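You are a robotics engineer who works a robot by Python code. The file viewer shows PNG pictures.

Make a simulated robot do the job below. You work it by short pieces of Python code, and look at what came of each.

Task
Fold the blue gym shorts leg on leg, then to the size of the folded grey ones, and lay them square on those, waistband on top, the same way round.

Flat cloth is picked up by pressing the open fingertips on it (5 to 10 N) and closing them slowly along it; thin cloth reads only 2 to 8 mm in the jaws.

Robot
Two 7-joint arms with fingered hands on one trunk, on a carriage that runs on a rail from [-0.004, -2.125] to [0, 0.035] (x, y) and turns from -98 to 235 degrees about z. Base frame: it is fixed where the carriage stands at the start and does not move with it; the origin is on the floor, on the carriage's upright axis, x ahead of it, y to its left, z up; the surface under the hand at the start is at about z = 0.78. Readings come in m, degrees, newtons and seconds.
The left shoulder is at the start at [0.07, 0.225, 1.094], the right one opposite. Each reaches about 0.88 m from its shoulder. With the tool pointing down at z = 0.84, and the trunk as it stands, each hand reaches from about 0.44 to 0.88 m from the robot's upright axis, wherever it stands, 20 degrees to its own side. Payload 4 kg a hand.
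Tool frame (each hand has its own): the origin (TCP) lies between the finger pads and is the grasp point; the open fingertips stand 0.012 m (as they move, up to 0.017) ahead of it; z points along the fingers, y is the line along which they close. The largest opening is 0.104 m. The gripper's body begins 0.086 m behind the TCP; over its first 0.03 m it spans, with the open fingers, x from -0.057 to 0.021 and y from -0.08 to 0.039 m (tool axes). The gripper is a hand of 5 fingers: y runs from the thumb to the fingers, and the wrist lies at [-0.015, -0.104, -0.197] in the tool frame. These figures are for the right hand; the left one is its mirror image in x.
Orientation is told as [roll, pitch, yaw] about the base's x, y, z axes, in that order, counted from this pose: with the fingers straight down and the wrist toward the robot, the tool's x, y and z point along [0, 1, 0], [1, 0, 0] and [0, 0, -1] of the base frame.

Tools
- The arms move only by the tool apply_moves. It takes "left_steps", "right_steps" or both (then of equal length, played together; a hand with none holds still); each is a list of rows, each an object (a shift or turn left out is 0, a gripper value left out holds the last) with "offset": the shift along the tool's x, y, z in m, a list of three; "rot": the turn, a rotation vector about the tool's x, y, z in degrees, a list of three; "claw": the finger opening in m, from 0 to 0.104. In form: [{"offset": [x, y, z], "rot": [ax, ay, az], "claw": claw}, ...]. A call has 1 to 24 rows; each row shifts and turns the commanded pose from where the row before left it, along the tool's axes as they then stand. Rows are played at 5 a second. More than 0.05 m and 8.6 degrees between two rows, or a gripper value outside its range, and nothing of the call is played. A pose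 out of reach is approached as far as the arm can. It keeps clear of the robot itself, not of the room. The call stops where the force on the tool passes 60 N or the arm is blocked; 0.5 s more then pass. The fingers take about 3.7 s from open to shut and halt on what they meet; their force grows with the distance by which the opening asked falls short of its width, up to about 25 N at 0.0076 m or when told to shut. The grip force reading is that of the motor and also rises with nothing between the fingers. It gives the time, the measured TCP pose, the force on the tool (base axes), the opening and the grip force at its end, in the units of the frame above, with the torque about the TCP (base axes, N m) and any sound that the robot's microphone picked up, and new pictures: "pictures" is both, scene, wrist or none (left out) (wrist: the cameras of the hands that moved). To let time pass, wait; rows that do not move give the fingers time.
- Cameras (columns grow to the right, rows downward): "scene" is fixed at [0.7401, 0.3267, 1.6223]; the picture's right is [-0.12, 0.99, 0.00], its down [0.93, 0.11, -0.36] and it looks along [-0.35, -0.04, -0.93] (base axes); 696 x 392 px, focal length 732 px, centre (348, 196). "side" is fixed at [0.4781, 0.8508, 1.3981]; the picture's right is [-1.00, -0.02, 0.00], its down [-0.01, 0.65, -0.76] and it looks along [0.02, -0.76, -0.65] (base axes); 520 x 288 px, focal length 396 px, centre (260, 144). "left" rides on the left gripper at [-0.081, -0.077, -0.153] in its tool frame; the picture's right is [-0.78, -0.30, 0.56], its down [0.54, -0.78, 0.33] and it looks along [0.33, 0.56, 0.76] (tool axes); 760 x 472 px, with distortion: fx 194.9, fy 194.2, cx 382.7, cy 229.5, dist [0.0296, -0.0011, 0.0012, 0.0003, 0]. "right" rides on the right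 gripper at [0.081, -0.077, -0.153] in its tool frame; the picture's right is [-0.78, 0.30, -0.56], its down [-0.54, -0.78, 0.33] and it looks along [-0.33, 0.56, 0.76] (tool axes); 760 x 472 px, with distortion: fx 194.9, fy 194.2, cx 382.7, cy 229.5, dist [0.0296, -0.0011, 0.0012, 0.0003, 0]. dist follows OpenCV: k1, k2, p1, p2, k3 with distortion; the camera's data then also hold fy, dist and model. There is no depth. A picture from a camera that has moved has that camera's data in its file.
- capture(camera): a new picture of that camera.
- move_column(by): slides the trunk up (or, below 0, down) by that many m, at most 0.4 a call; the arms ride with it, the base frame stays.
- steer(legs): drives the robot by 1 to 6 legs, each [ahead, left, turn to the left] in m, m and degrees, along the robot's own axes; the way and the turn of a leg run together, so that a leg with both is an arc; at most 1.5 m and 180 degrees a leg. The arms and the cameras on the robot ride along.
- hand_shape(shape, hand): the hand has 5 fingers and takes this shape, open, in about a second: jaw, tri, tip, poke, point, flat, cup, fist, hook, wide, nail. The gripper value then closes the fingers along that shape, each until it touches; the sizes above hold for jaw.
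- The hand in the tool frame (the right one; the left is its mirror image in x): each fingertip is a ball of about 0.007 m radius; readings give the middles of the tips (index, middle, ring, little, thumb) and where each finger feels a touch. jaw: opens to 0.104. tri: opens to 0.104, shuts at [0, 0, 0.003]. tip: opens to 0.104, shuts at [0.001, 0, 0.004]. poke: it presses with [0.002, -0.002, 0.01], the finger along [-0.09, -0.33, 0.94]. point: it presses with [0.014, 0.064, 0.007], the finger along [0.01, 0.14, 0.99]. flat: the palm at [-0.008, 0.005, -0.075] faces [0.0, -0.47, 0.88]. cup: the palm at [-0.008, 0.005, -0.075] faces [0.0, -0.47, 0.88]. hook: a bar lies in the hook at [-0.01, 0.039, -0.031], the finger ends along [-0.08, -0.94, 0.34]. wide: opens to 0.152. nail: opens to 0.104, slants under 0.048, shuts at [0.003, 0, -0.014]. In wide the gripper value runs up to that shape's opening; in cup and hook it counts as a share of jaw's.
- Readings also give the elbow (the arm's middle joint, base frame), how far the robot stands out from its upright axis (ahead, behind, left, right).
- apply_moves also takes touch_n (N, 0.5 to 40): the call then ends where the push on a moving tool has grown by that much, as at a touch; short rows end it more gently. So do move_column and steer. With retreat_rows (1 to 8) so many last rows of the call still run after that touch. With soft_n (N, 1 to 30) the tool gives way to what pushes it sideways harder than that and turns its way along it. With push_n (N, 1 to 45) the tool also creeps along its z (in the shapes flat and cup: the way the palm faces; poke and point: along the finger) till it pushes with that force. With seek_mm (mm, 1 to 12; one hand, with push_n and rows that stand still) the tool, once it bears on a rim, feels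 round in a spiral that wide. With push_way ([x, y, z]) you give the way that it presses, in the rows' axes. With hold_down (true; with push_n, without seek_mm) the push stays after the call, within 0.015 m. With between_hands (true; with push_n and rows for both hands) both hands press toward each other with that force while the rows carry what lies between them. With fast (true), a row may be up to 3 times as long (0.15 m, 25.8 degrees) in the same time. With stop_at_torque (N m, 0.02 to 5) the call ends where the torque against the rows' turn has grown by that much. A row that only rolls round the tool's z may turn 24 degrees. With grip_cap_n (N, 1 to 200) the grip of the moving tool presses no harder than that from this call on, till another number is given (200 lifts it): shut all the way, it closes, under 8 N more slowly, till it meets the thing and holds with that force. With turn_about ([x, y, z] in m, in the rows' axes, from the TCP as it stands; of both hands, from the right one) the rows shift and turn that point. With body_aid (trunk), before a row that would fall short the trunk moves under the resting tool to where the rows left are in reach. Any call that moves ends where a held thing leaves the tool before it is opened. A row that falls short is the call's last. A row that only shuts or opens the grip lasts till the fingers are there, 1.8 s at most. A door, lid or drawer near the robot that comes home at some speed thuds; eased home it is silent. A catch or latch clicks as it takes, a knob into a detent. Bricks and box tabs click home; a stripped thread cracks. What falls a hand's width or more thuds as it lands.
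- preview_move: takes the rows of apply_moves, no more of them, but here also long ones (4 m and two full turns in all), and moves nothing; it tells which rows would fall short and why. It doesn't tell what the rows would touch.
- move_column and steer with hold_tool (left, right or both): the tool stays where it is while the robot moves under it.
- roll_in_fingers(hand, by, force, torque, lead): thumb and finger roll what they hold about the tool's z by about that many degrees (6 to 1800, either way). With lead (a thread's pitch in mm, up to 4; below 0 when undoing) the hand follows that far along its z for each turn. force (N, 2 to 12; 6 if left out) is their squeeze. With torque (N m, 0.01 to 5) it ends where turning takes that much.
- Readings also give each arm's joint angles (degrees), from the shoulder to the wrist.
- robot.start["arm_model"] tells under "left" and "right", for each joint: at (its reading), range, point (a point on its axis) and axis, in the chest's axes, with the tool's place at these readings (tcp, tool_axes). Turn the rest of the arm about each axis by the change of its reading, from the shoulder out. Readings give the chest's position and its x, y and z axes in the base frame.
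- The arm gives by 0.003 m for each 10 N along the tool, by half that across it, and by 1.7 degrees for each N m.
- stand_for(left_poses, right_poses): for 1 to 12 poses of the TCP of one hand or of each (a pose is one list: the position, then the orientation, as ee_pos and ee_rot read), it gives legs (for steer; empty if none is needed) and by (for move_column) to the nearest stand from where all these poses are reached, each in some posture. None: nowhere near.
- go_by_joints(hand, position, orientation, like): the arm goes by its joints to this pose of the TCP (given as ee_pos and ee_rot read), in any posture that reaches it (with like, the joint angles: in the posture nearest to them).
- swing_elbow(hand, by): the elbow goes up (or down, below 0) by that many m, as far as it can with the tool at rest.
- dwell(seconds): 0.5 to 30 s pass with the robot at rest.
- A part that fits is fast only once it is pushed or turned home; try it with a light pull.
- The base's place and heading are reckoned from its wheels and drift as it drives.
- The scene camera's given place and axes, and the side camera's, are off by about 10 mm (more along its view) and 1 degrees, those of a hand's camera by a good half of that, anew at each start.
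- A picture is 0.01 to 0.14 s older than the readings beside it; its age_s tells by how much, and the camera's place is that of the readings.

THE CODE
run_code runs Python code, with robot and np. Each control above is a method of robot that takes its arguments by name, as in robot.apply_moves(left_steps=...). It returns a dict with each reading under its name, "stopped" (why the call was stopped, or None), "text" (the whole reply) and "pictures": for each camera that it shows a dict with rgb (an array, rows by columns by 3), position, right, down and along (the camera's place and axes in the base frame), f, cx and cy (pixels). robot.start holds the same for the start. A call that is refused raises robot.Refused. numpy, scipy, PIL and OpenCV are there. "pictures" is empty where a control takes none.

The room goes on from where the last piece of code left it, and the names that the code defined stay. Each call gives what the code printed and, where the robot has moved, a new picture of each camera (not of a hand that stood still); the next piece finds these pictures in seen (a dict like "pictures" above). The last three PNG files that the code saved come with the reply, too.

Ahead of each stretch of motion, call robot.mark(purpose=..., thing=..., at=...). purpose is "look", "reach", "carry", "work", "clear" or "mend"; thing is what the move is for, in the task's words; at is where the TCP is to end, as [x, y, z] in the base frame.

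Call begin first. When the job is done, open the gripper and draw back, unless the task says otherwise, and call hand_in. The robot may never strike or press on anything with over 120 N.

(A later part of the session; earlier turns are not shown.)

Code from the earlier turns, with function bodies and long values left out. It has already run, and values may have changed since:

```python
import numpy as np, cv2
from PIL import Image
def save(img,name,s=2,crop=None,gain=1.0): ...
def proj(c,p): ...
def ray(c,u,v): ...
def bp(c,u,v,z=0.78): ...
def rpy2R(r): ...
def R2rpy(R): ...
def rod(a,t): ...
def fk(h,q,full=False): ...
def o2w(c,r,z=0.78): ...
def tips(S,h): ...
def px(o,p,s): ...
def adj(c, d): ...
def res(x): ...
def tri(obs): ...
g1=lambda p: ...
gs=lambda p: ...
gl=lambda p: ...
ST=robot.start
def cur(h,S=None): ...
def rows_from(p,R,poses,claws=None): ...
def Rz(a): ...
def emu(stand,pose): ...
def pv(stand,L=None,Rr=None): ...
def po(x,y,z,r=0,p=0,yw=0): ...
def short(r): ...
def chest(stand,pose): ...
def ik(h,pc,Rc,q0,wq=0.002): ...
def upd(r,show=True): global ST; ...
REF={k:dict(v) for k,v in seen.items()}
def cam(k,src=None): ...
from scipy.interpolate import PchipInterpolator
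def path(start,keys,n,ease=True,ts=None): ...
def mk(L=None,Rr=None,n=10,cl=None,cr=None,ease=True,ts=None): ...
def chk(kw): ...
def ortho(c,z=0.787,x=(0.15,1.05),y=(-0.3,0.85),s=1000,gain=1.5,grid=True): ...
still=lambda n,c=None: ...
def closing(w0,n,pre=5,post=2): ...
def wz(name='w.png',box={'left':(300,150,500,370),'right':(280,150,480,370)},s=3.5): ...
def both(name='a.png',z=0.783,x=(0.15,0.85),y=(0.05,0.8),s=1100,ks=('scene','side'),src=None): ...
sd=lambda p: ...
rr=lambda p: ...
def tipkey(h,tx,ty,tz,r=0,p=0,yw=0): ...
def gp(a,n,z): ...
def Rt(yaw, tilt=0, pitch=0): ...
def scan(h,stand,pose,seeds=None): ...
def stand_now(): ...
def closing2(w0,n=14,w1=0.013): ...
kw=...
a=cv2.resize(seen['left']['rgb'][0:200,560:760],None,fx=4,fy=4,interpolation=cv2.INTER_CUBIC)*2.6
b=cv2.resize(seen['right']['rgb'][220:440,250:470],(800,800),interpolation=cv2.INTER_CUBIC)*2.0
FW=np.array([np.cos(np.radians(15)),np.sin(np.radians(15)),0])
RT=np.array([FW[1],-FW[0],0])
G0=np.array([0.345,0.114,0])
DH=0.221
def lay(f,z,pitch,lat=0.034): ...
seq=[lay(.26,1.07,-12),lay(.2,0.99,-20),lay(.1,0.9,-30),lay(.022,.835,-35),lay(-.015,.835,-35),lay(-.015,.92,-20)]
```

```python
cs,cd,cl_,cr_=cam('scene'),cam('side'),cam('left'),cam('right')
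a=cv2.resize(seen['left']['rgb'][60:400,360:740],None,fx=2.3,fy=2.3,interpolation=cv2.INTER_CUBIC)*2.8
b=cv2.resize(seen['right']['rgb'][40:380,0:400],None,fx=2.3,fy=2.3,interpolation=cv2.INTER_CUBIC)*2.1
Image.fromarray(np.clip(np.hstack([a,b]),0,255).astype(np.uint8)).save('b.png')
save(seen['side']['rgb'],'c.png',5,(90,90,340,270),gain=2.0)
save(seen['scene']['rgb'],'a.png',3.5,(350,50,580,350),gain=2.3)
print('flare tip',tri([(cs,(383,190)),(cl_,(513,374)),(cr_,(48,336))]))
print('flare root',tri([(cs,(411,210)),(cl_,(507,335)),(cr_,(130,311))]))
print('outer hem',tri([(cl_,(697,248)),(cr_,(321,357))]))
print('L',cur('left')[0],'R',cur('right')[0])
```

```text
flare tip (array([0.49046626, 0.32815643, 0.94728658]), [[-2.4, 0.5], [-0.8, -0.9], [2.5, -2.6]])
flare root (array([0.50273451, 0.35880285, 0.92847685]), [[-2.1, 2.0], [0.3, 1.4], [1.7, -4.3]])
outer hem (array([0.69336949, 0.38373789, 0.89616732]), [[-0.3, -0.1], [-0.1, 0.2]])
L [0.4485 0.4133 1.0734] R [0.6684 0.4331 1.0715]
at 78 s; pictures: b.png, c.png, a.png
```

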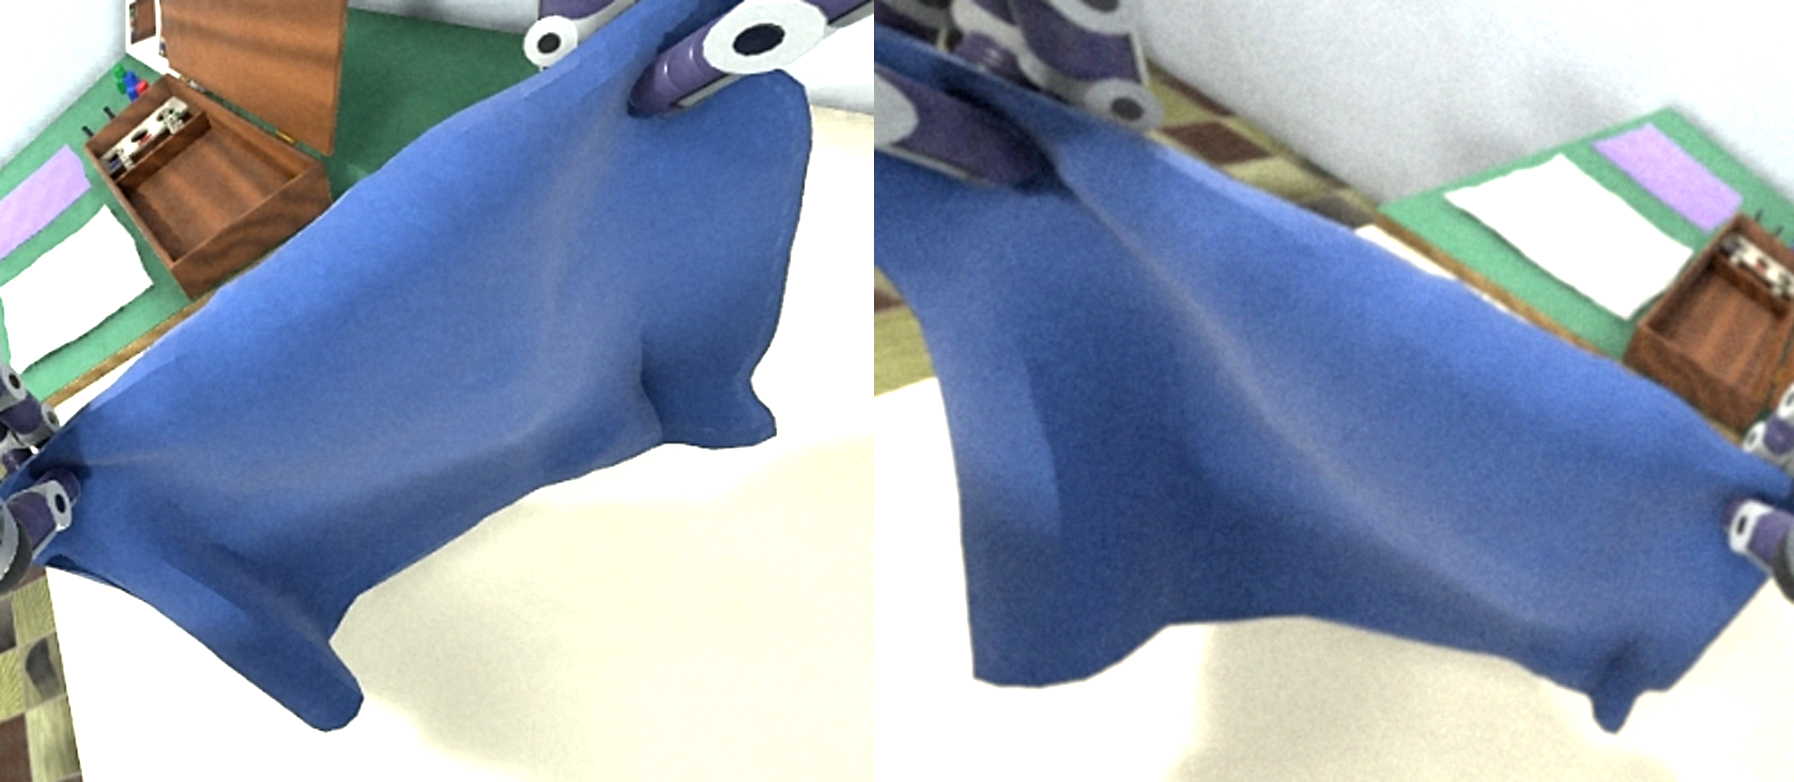

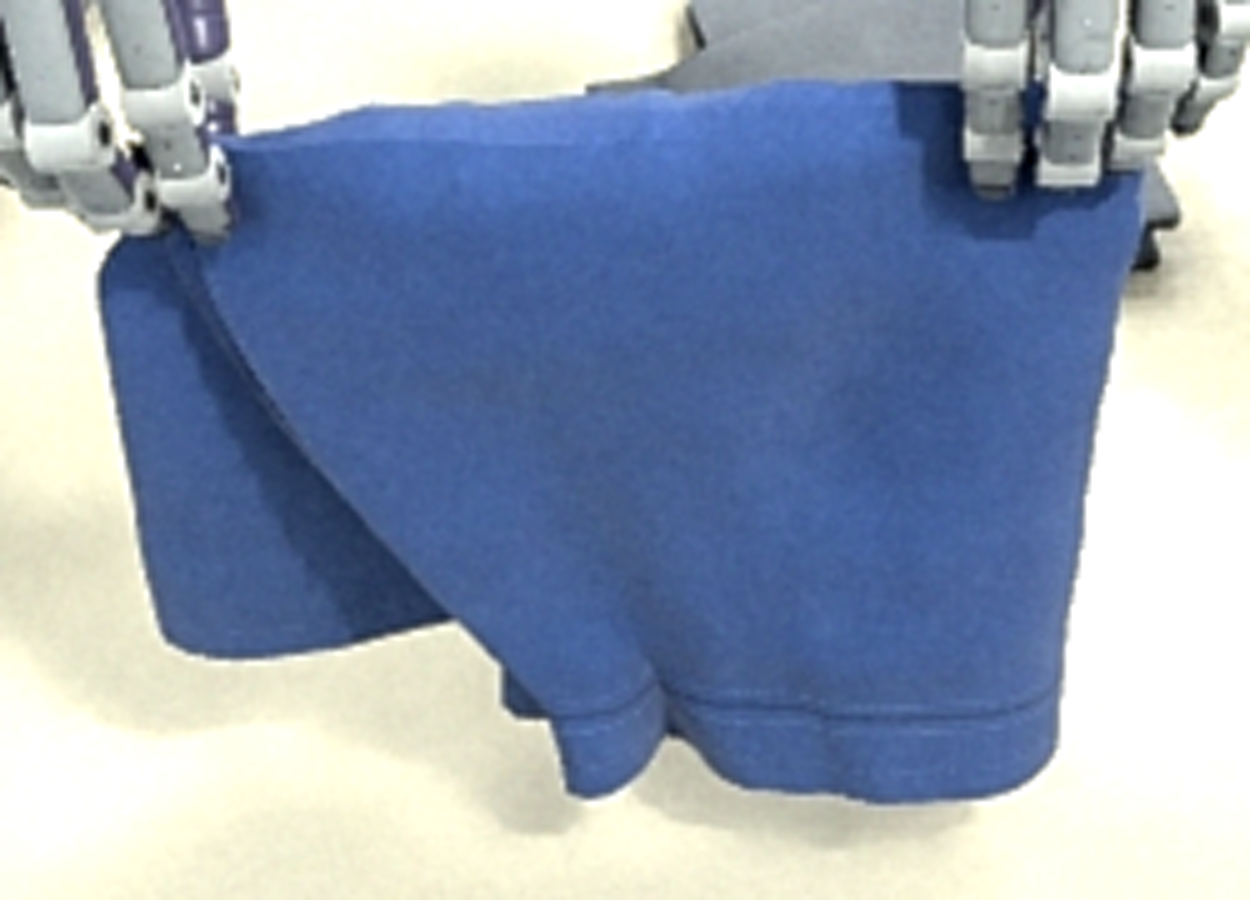

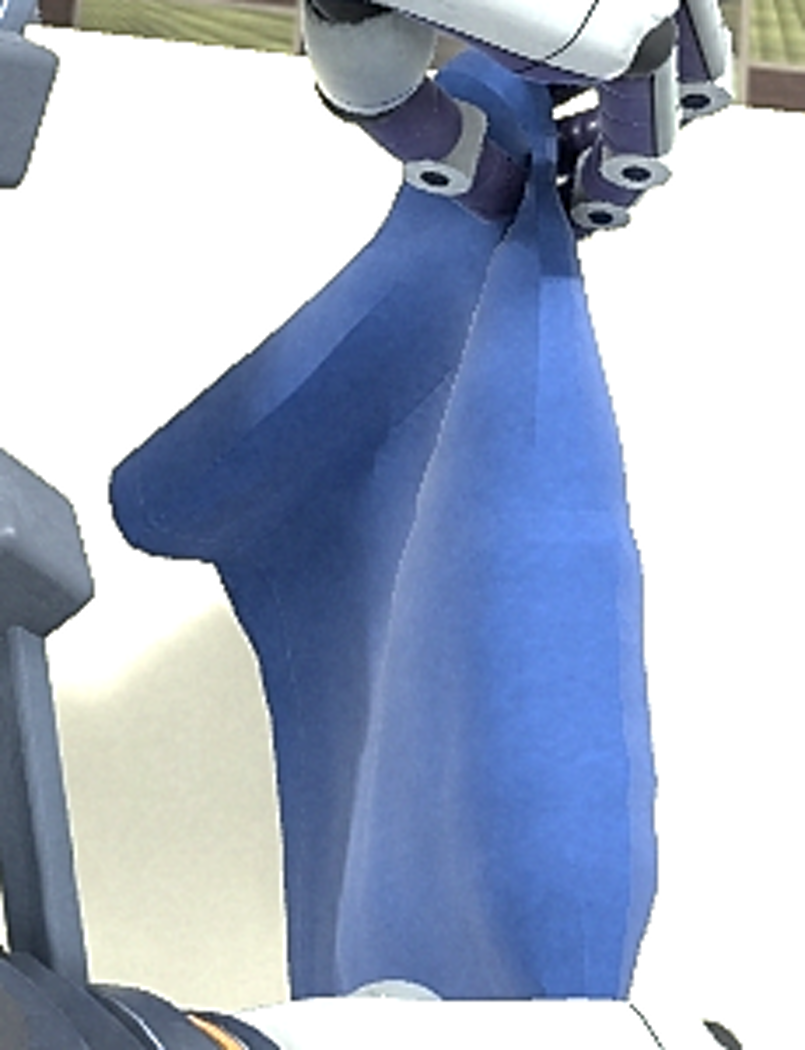

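```python
robot.mark(purpose='carry',thing='folded blue gym shorts onto the grey ones',at=[0.432,-0.127,0.835])
hd=np.radians(33.0)
r=upd(robot.steer(legs=[[0,0,-21.6],[float(-0.195*np.sin(hd)),float(-0.195*np.cos(hd)),0]]))
print(stand_now())
```

```text
t 81.2 stopped None base [0.0, -0.1591, 32.9] chest [0.0003, -0.1618, 1.2504]
left [0.5558, 0.0241, 1.0744] [-1.6, -11.2, 68.1] F [0.4, -0.3, -1.8] w 0.0106 g 25.2 q [90.8, -17.3, -91.5, 67.1, 46.9, -109.3, 112.4]
right [0.7677, -0.0387, 1.0728] [7.2, -11.2, 71.6] F [-0.4, 0.1, -1.1] w 0.0074 g 24.9 q [70.2, 44.6, -50.5, 59.4, 95.9, -65.9, -33.1]
(-0.1618, np.float64(33.079834052734874), 1.2504)
at 81 s; pictures: scene, right, left, side
```

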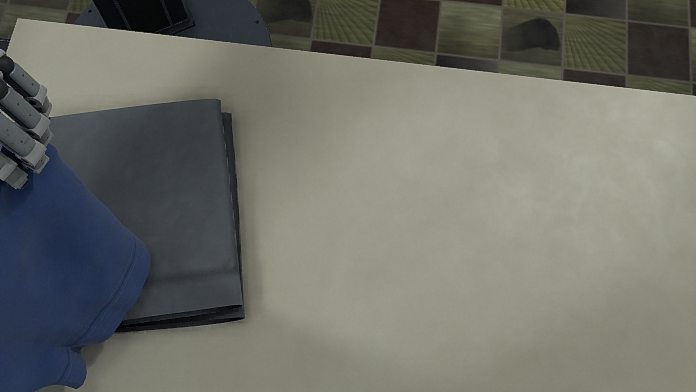

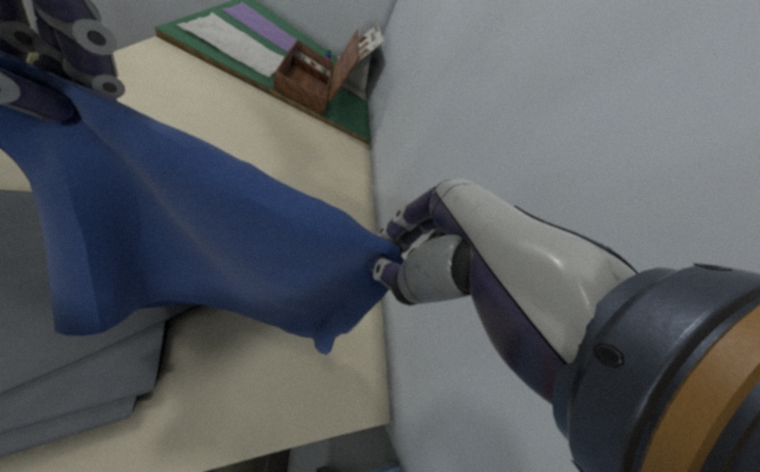

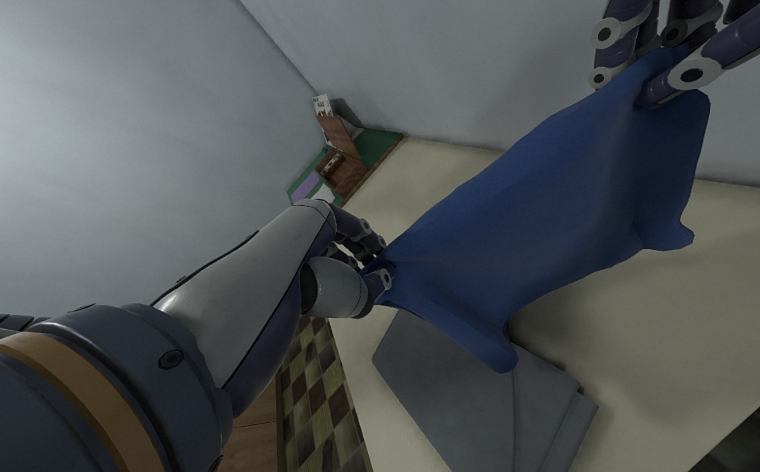

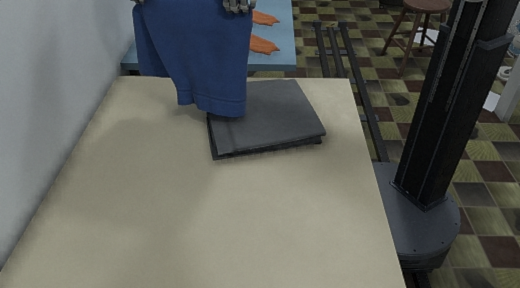

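```python
def pair(M,th,pitch,dl=-5,dr=-2,tl=-2,tr=7,dz=0.0):
    r_=np.array([np.sin(np.radians(th)),-np.cos(np.radians(th)),0]); M=np.array(M,float)
    return (M-r_*DH/2+[0,0,dz],Rt(th+dl,tl,pitch)),(M+r_*DH/2-[0,0,dz],Rt(th+dr,tr,pitch))
def pair_now():
    pl,Rl=cur('left'); pr,Rr_=cur('right'); d=pr-pl
    return np.r_[(pl+pr)/2,np.degrees(np.arctan2(d[1],d[0]))+90,(ST['left_ee_rot'][1]+ST['right_ee_rot'][1])/2]
def Mof(f,z,lat=0.034): return G0+f*FW+(lat+DH/2)*RT+np.array([0,0,z])
def mkpair(keys,n,ts=None,ease=True,**k):
    K=np.array([pair_now()]+[np.array(q,float) for q in keys])
    if ts is None: ts=np.r_[0,np.cumsum(np.maximum(np.linalg.norm(np.diff(K[:,:3],axis=0),axis=1),1e-3))]
    ts=np.array(ts,float)/ts[-1]; u=np.arange(1,n+1)/n
    if ease: u=0.5*u+0.5*(0.5-0.5*np.cos(np.pi*u))
    Q=PchipInterpolator(ts,K)(np.clip(u,0,1)); PP=[pair(q[:3],q[3],q[4],**k) for q in Q]
    return dict(left_steps=rows_from(*cur('left'),[p[0] for p in PP]),right_steps=rows_from(*cur('right'),[p[1] for p in PP]))
print(pair_now(),np.linalg.norm(cur('left')[0]-cur('right')[0]))
kw=mkpair([np.r_[Mof(.325,1.062),15,-36]],n=18)
if chk(kw): r=upd(robot.apply_moves(**kw))
```

```text
[ 6.61750000e-01 -7.30000000e-03  1.07360000e+00  7.34919562e+01
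 -1.12000000e+01] 0.22101585915947305
left_steps max step 0.013 4.5
right_steps max step 0.004 4.5
every row is in reach
t 87.7 stopped None base [0.0, -0.1593, 32.9] chest [0.0003, -0.1599, 1.2511]
left [0.6675, 0.1666, 1.0612] [-2.1, -35.8, 9.9] F [0.4, -1.9, -1.8] w 0.0106 g 25.4 q [84.9, 12.8, -98.3, 75.7, 12.1, -38.0, 86.6]
right [0.7249, -0.0458, 1.0614] [6.6, -36.0, 13.2] F [-0.4, 2.3, -0.2] w 0.0077 g 25.1 q [42.3, 49.8, -44.8, 109.7, -0.1, -66.0, 71.7]
   left joints allow a turn about the tool's z of : [100.0, -100.0]
   right joints allow a turn about the tool's z of : [200.0, -60.0]
at 88 s; pictures: scene, right, left, side
```

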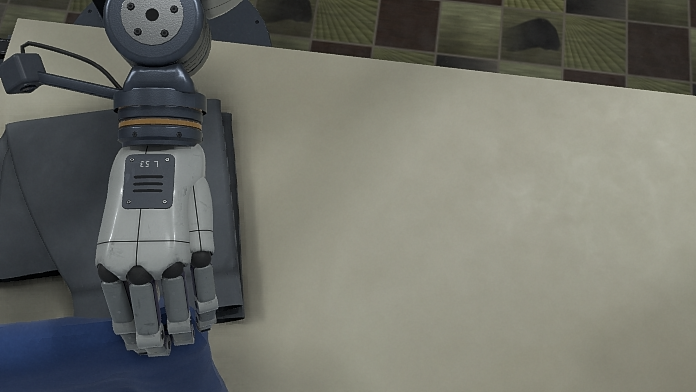

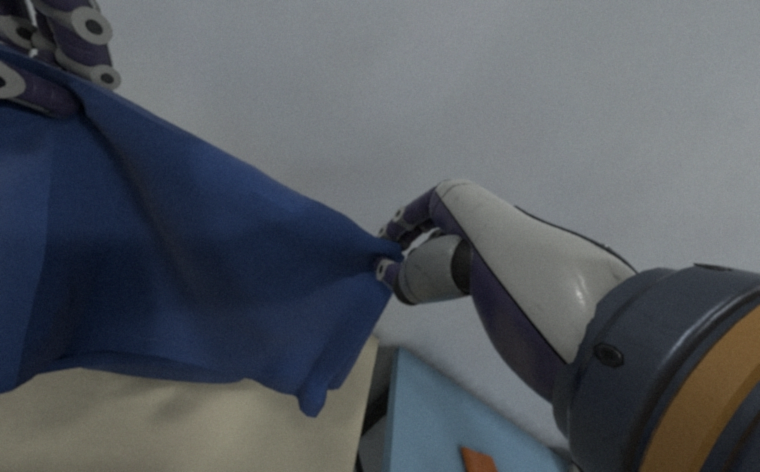

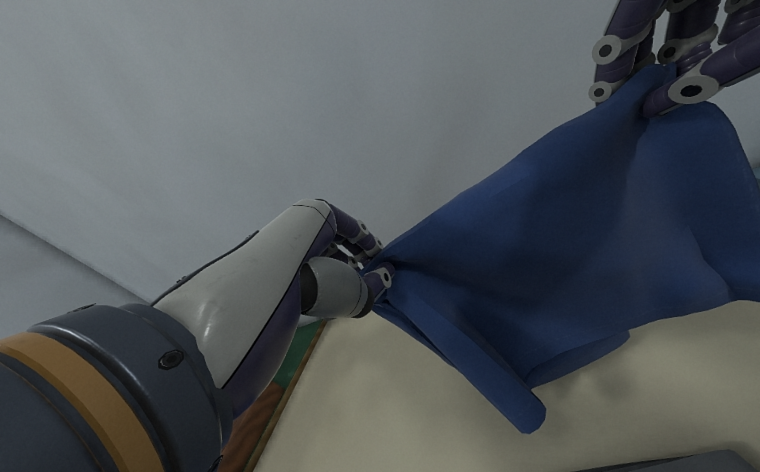

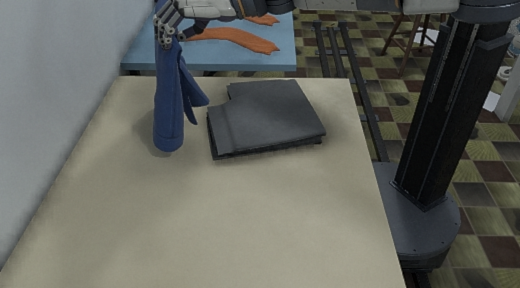

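```python
def prof(name='c.png',src=None,crop=(130,0,345,180),s=6):
    c=cam('side',src); im=cv2.resize(np.clip(c['rgb'][crop[1]:crop[3],crop[0]:crop[2]]*2.0,0,255).astype(np.uint8),None,fx=s,fy=s,interpolation=cv2.INTER_CUBIC)
    Image.fromarray(im).save(name)
prof()
def loc(p): d=np.array(p)-G0; return np.round([d@FW,d@RT,p[2]],3)
cs,cd,cl_,cr_=cam('scene'),cam('side'),cam('left'),cam('right')
p,e=tri([(cd,(208,102)),(cl_,(535,430))]); print('flare',loc(p),e)
p,e=tri([(cd,(168,150)),(cl_,(532,386))]); print('waist?',loc(p),e)
print(loc(bp(cd,168,150,0.83)),loc(cur('left')[0]),loc(cur('right')[0]))
print(ST['left_fingertips'],ST['right_fingertips'])
```

```text
flare [0.264 0.065 0.896] [[-0.5, -0.1], [0.8, 2.1]]
waist? [0.364 0.078 0.76 ] [[3.1, 1.1], [-2.8, -6.9]]
[0.365 0.    0.83 ] [0.325 0.033 1.061] [0.326 0.253 1.061]
[[-0.0026, 0.0164, 0.0039], [0.0107, 0.0128, 0.0017], [0.028, 0.0086, 0.0021], [0.0427, 0.011, -0.0122], [-0.0039, -0.0006, -0.0008]] [[0.0062, 0.0174, 0.0052], [-0.0115, 0.0163, 0.0054], [-0.0285, 0.0066, -0.0003], [-0.0427, 0.008, -0.0117], [-0.0024, -0.001, -0.0006]]
at 88 s; pictures: c.png
```

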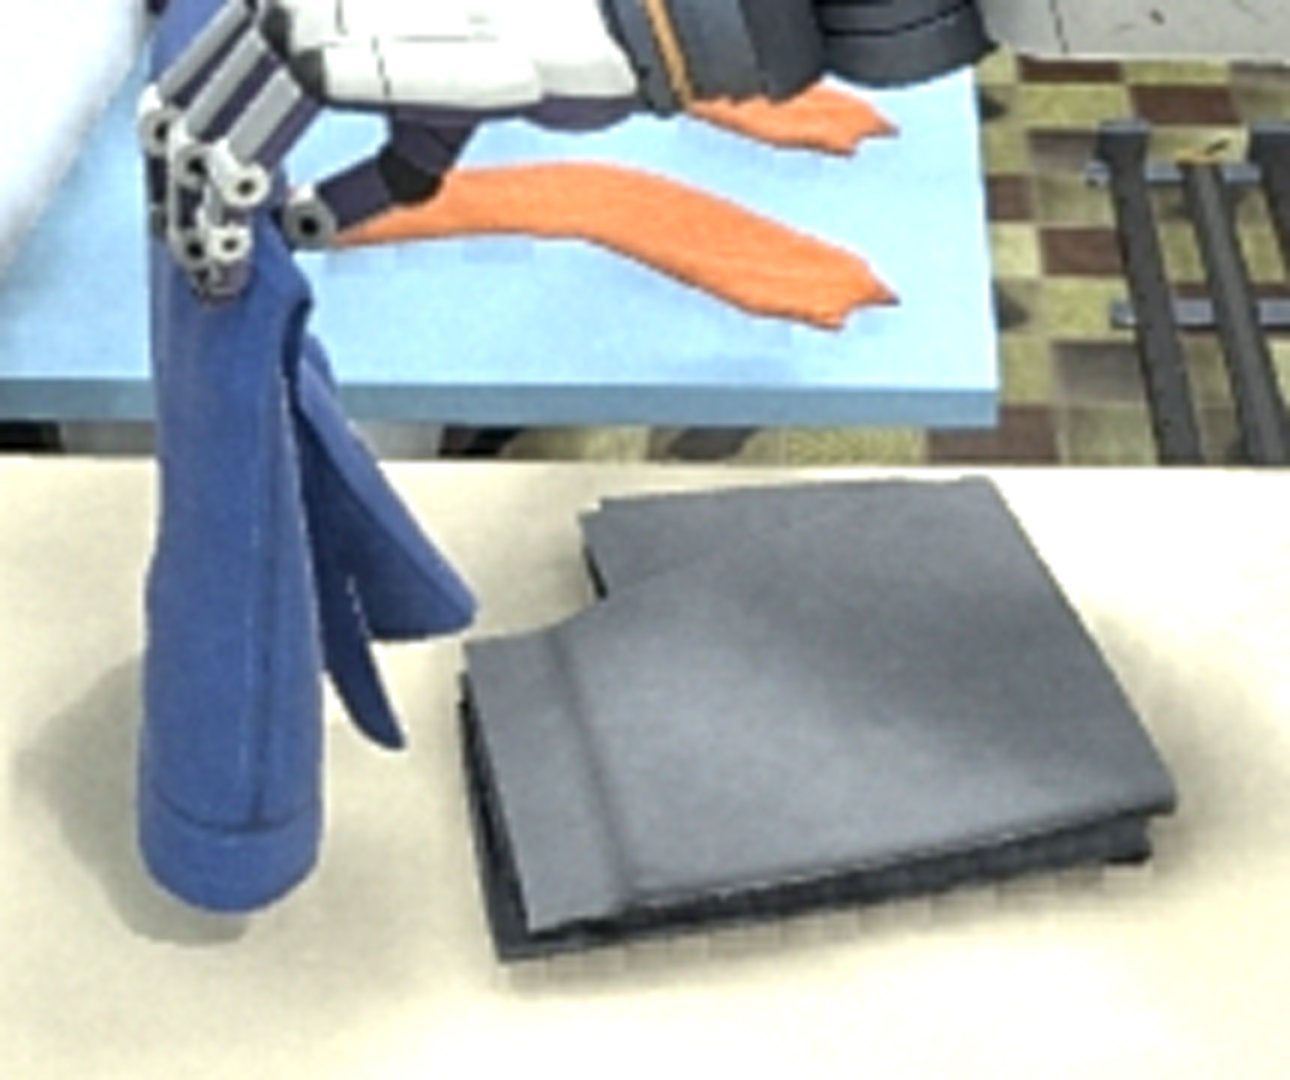

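```python
K=lambda f,z,p=-36,lat=0.034,th=15:np.r_[Mof(f,z,lat),th,p]
kw=mkpair([K(.405,1.052),K(.425,1.028),K(.395,1.008),K(.33,.976)],n=20,ts=[0,6,9,12,19])
if chk(kw): r=upd(robot.apply_moves(**kw))
```

```text
left_steps max step 0.017 0.3
right_steps max step 0.017 0.4
every row is in reach
t 93.0 stopped None base [0.0, -0.1593, 32.9] chest [-0.0002, -0.1601, 1.2507]
left [0.6725, 0.1666, 0.9765] [-2.0, -36.2, 10.2] F [0.7, -2.5, -1.3] w 0.0106 g 24.7 q [68.9, 9.9, -87.4, 67.6, -2.0, -34.1, 82.6]
right [0.7296, -0.0471, 0.9765] [7.1, -36.0, 12.9] F [-0.5, 2.7, -0.1] w 0.0077 g 25.4 q [33.5, 46.7, -45.1, 102.7, -11.1, -57.4, 78.6]
   left joints allow a turn about the tool's z of : [90.0, -90.0]
   right joints allow a turn about the tool's z of : [210.0, -60.0]
at 93 s; pictures: scene, right, left, side
```

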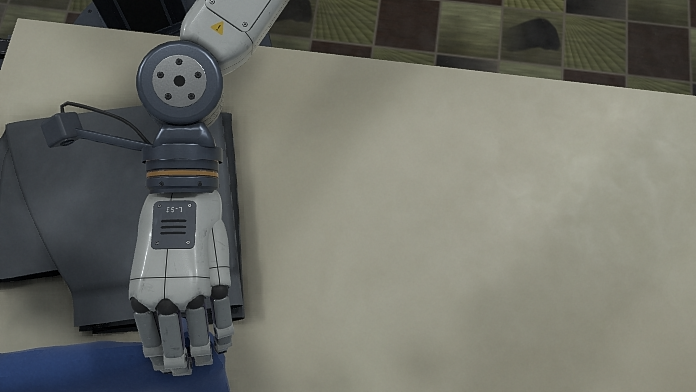

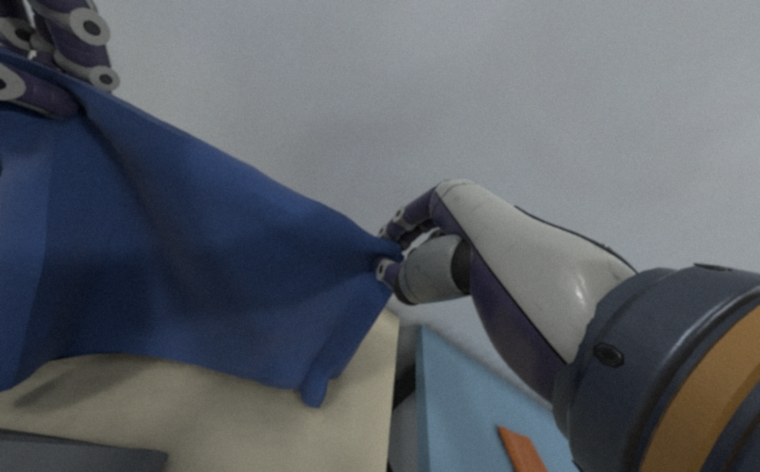

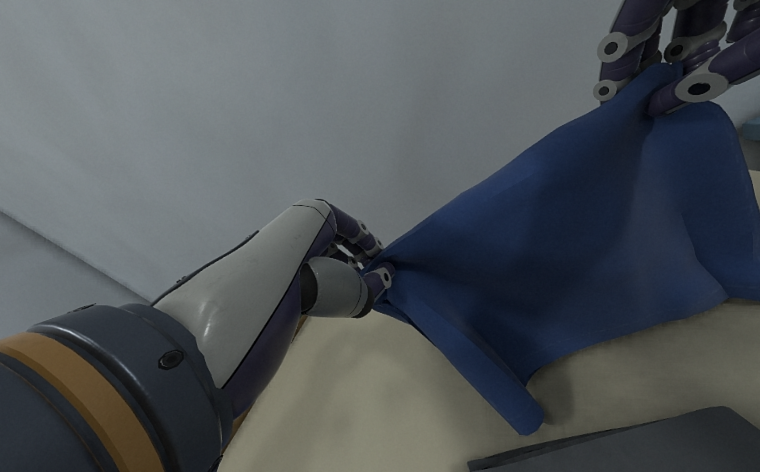

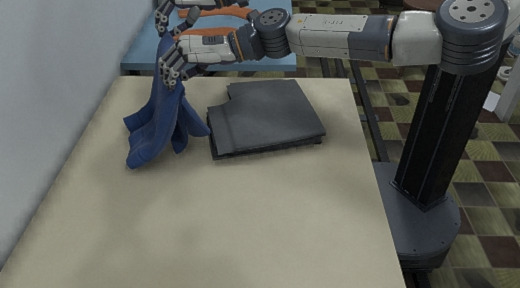

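```python
prof(crop=(95,10,335,180),s=6)
```

```text
at 93 s; pictures: c.png
```

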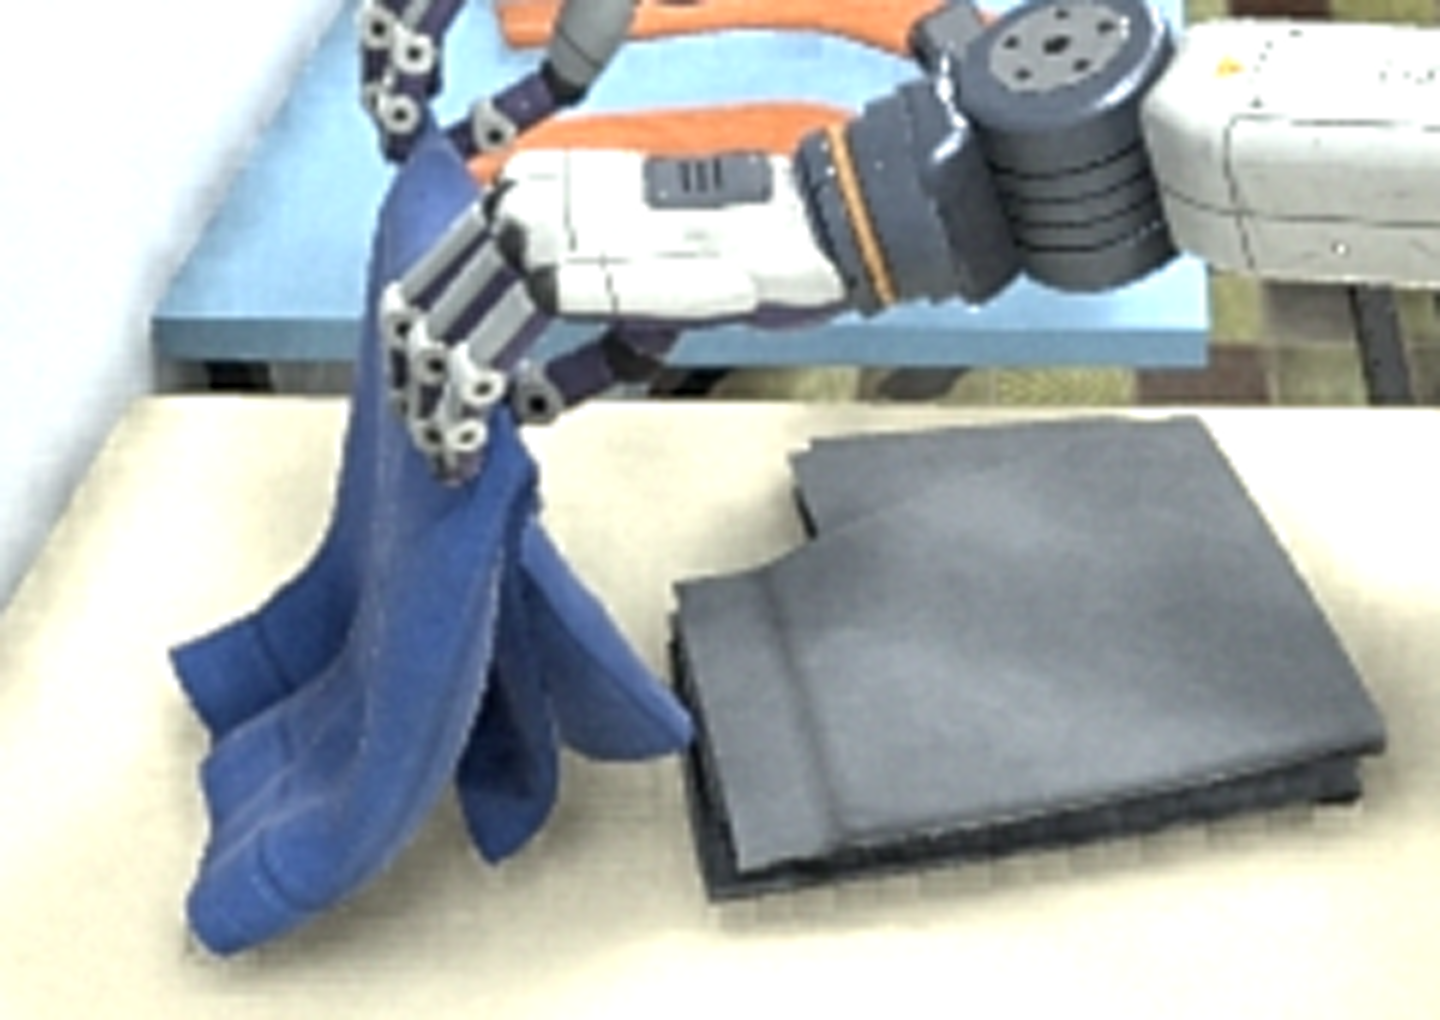

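```python
DH=0.217
kw=mkpair([K(.326,.957),K(.28,.945),K(.19,.928)],n=16,ts=[0,3,7.5,16])
if chk(kw): r=upd(robot.apply_moves(**kw))
```

```text
left_steps max step 0.016 0.3
right_steps max step 0.016 0.1
every row is in reach
t 97.4 stopped None base [0.0, -0.1593, 32.9] chest [0.0, -0.16, 1.2507]
left [0.5375, 0.1305, 0.9277] [-2.0, -36.2, 10.2] F [0.8, -0.8, -1.4] w 0.0106 g 25.0 q [57.2, 24.7, -88.9, 98.2, -16.2, -50.3, 88.0]
right [0.5935, -0.0794, 0.9277] [7.1, -36.0, 12.9] F [-0.1, 1.1, 0.0] w 0.0077 g 24.6 q [15.2, 50.2, -47.8, 122.3, -28.0, -69.7, 88.7]
   left joints allow a turn about the tool's z of : [230.0, -120.0]
   right joints allow a turn about the tool's z of : [110.0, -100.0]
at 97 s; pictures: scene, right, left, side
```

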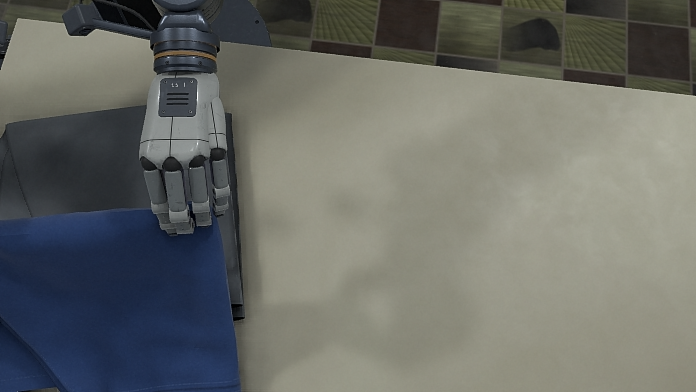

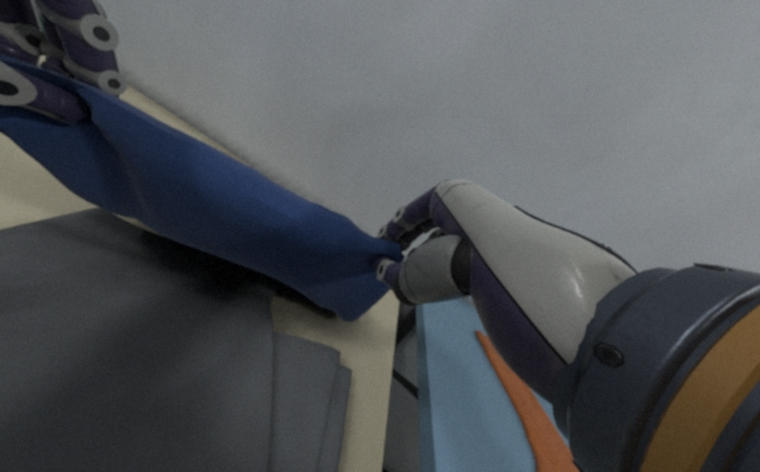

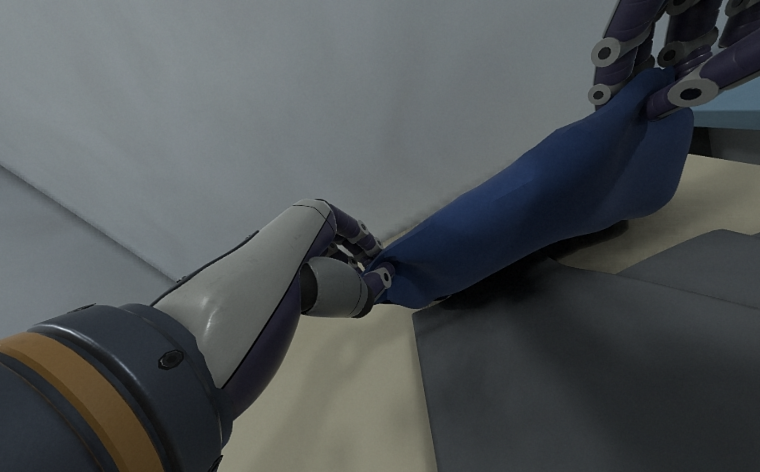

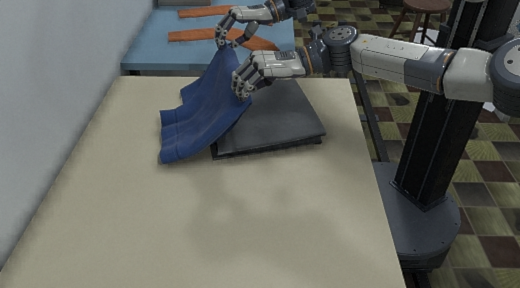

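```python
prof(crop=(110,10,350,180),s=6)
```

```text
at 97 s; pictures: c.png
```

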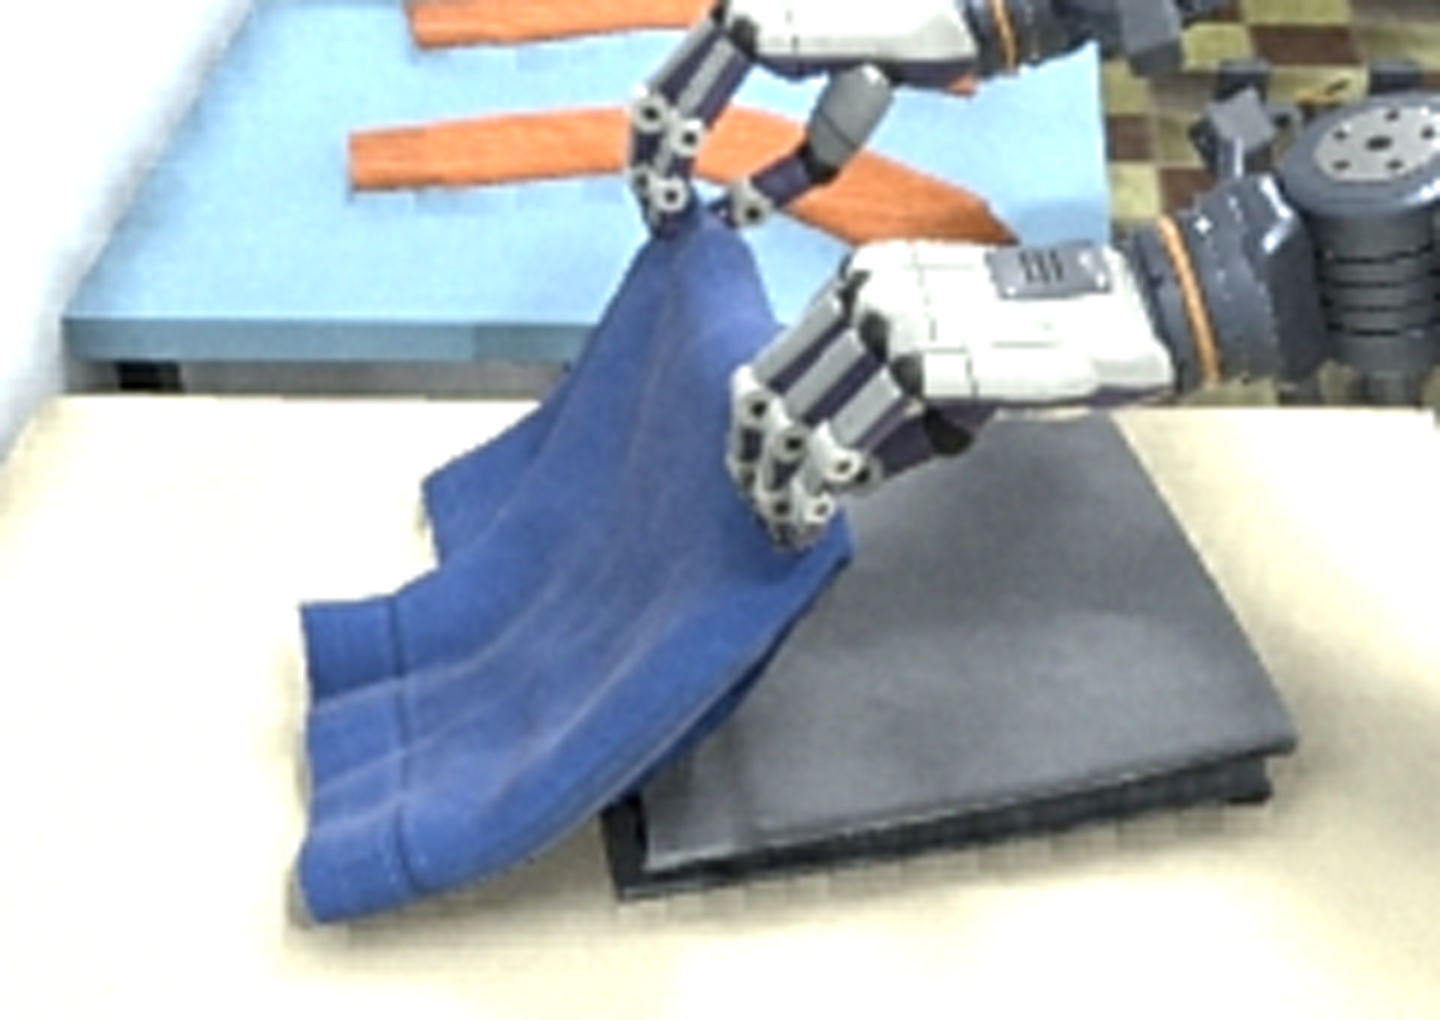

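```python
cs,cd,cl_,cr_=cam('scene'),cam('side'),cam('left'),cam('right')
s6=lambda p:px((110,10),p,6)
for n,p,z in [('waist centre low',(320,920),0.783),('waist outer',(302,604),0.795),('hem outer',(424,484),0.79),('crotch',(850,555),0.91)]:
    print(n,loc(bp(cd,*s6(p),z)))
for n,p,z in [('left edge',(239,390),0.80),('left edge',(232,320),0.82)]: print(n,loc(bp(cs,*p,z)))
print('grey:',[loc(p).tolist() for p in [(0.594,0.187,.8),(0.605,.19,.787),(0.642,0.007,.8),(0.407,-.145,.8),(.345,.114,.8),(.355,.131,.79)]])
rd=cam('side',REF)
for p in [(293,168),(322,146)]: print('grey hem',loc(bp(rd,*px((190,65),p,8),0.797)))
```

```text
waist centre low [0.383 0.015 0.783]
waist outer [0.379 0.207 0.795]
hem outer [0.319 0.298 0.79 ]
crotch [0.174 0.021 0.91 ]
left edge [0.352 0.005 0.8  ]
left edge [0.278 0.003 0.82 ]
grey: [[0.259, -0.006, 0.8], [0.271, -0.006, 0.787], [0.259, 0.18, 0.8], [-0.007, 0.266, 0.8], [0.0, 0.0, 0.8], [0.014, -0.014, 0.79]]
grey hem [0.191 0.279 0.797]
grey hem [0.179 0.291 0.797]
at 97 s; pictures: none, as the robot has not moved
```

```python
kw=mkpair([K(.125,.895,-36,0.020),K(.052,.848,-37,0.023)],n=14)
if chk(kw): r=upd(robot.apply_moves(**kw))
```

```text
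left_steps max step 0.014 0.3
right_steps max step 0.014 0.2
every row is in reach
t 101.7 stopped None base [0.0, -0.1593, 32.9] chest [-0.0002, -0.1601, 1.2503]
left [0.4005, 0.1057, 0.8485] [-2.0, -36.7, 9.6] F [1.1, -0.3, -0.5] w 0.0106 g 24.9 q [40.4, 36.0, -93.5, 111.5, -39.6, -55.9, 96.6]
right [0.457, -0.1044, 0.8483] [7.0, -37.0, 12.9] F [0.8, 1.5, 0.5] w 0.0077 g 25.0 q [-2.5, 44.7, -58.4, 124.1, -55.8, -77.4, 99.3]
   left joints allow a turn about the tool's z of : [310.0, -130.0]
   right joints allow a turn about the tool's z of : [120.0, -310.0]
at 102 s; pictures: scene, right, left, side
```

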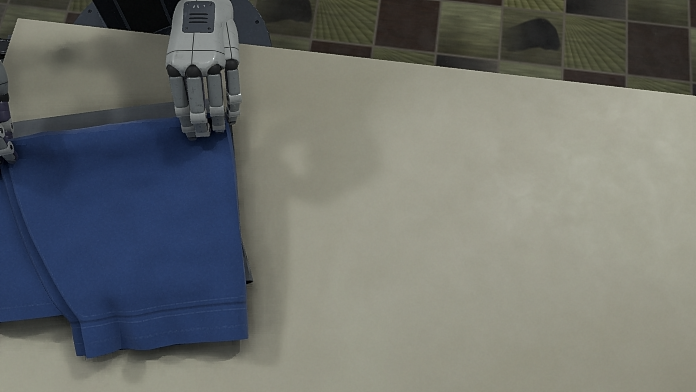

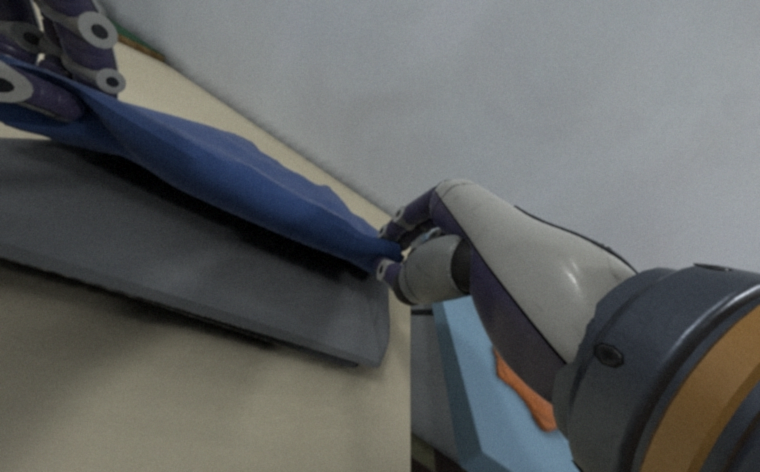

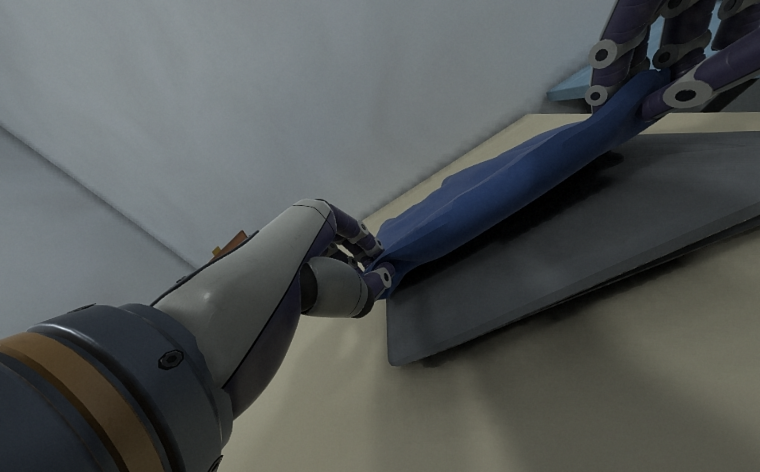

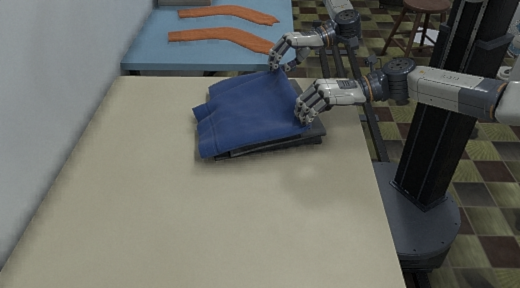

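```python
GO=[G0+f*FW+l*RT for f,l in [(0,0),(.259,-.006),(.259,.18),(.215,.182),(.188,.195),(.188,.288),(-.007,.266),(0,0)]]
def over(k,z,src=None,x=(0.28,0.78),y=(-0.25,0.27),s=1600):
    im=ortho(cam(k,src),z,x=x,y=y,s=s,gain=1.9)
    pts=np.array([[(y[1]-p[1])*s,(x[1]-p[0])*s] for p in GO]).round().astype(np.int32)
    cv2.polylines(im,[pts],False,(0,255,0),1); return im
Image.fromarray(np.hstack([over('scene',0.82),over('side',0.82)])).save('a.png')
prof(crop=(150,30,370,180),s=6)
```

```text
at 102 s; pictures: a.png, c.png
```

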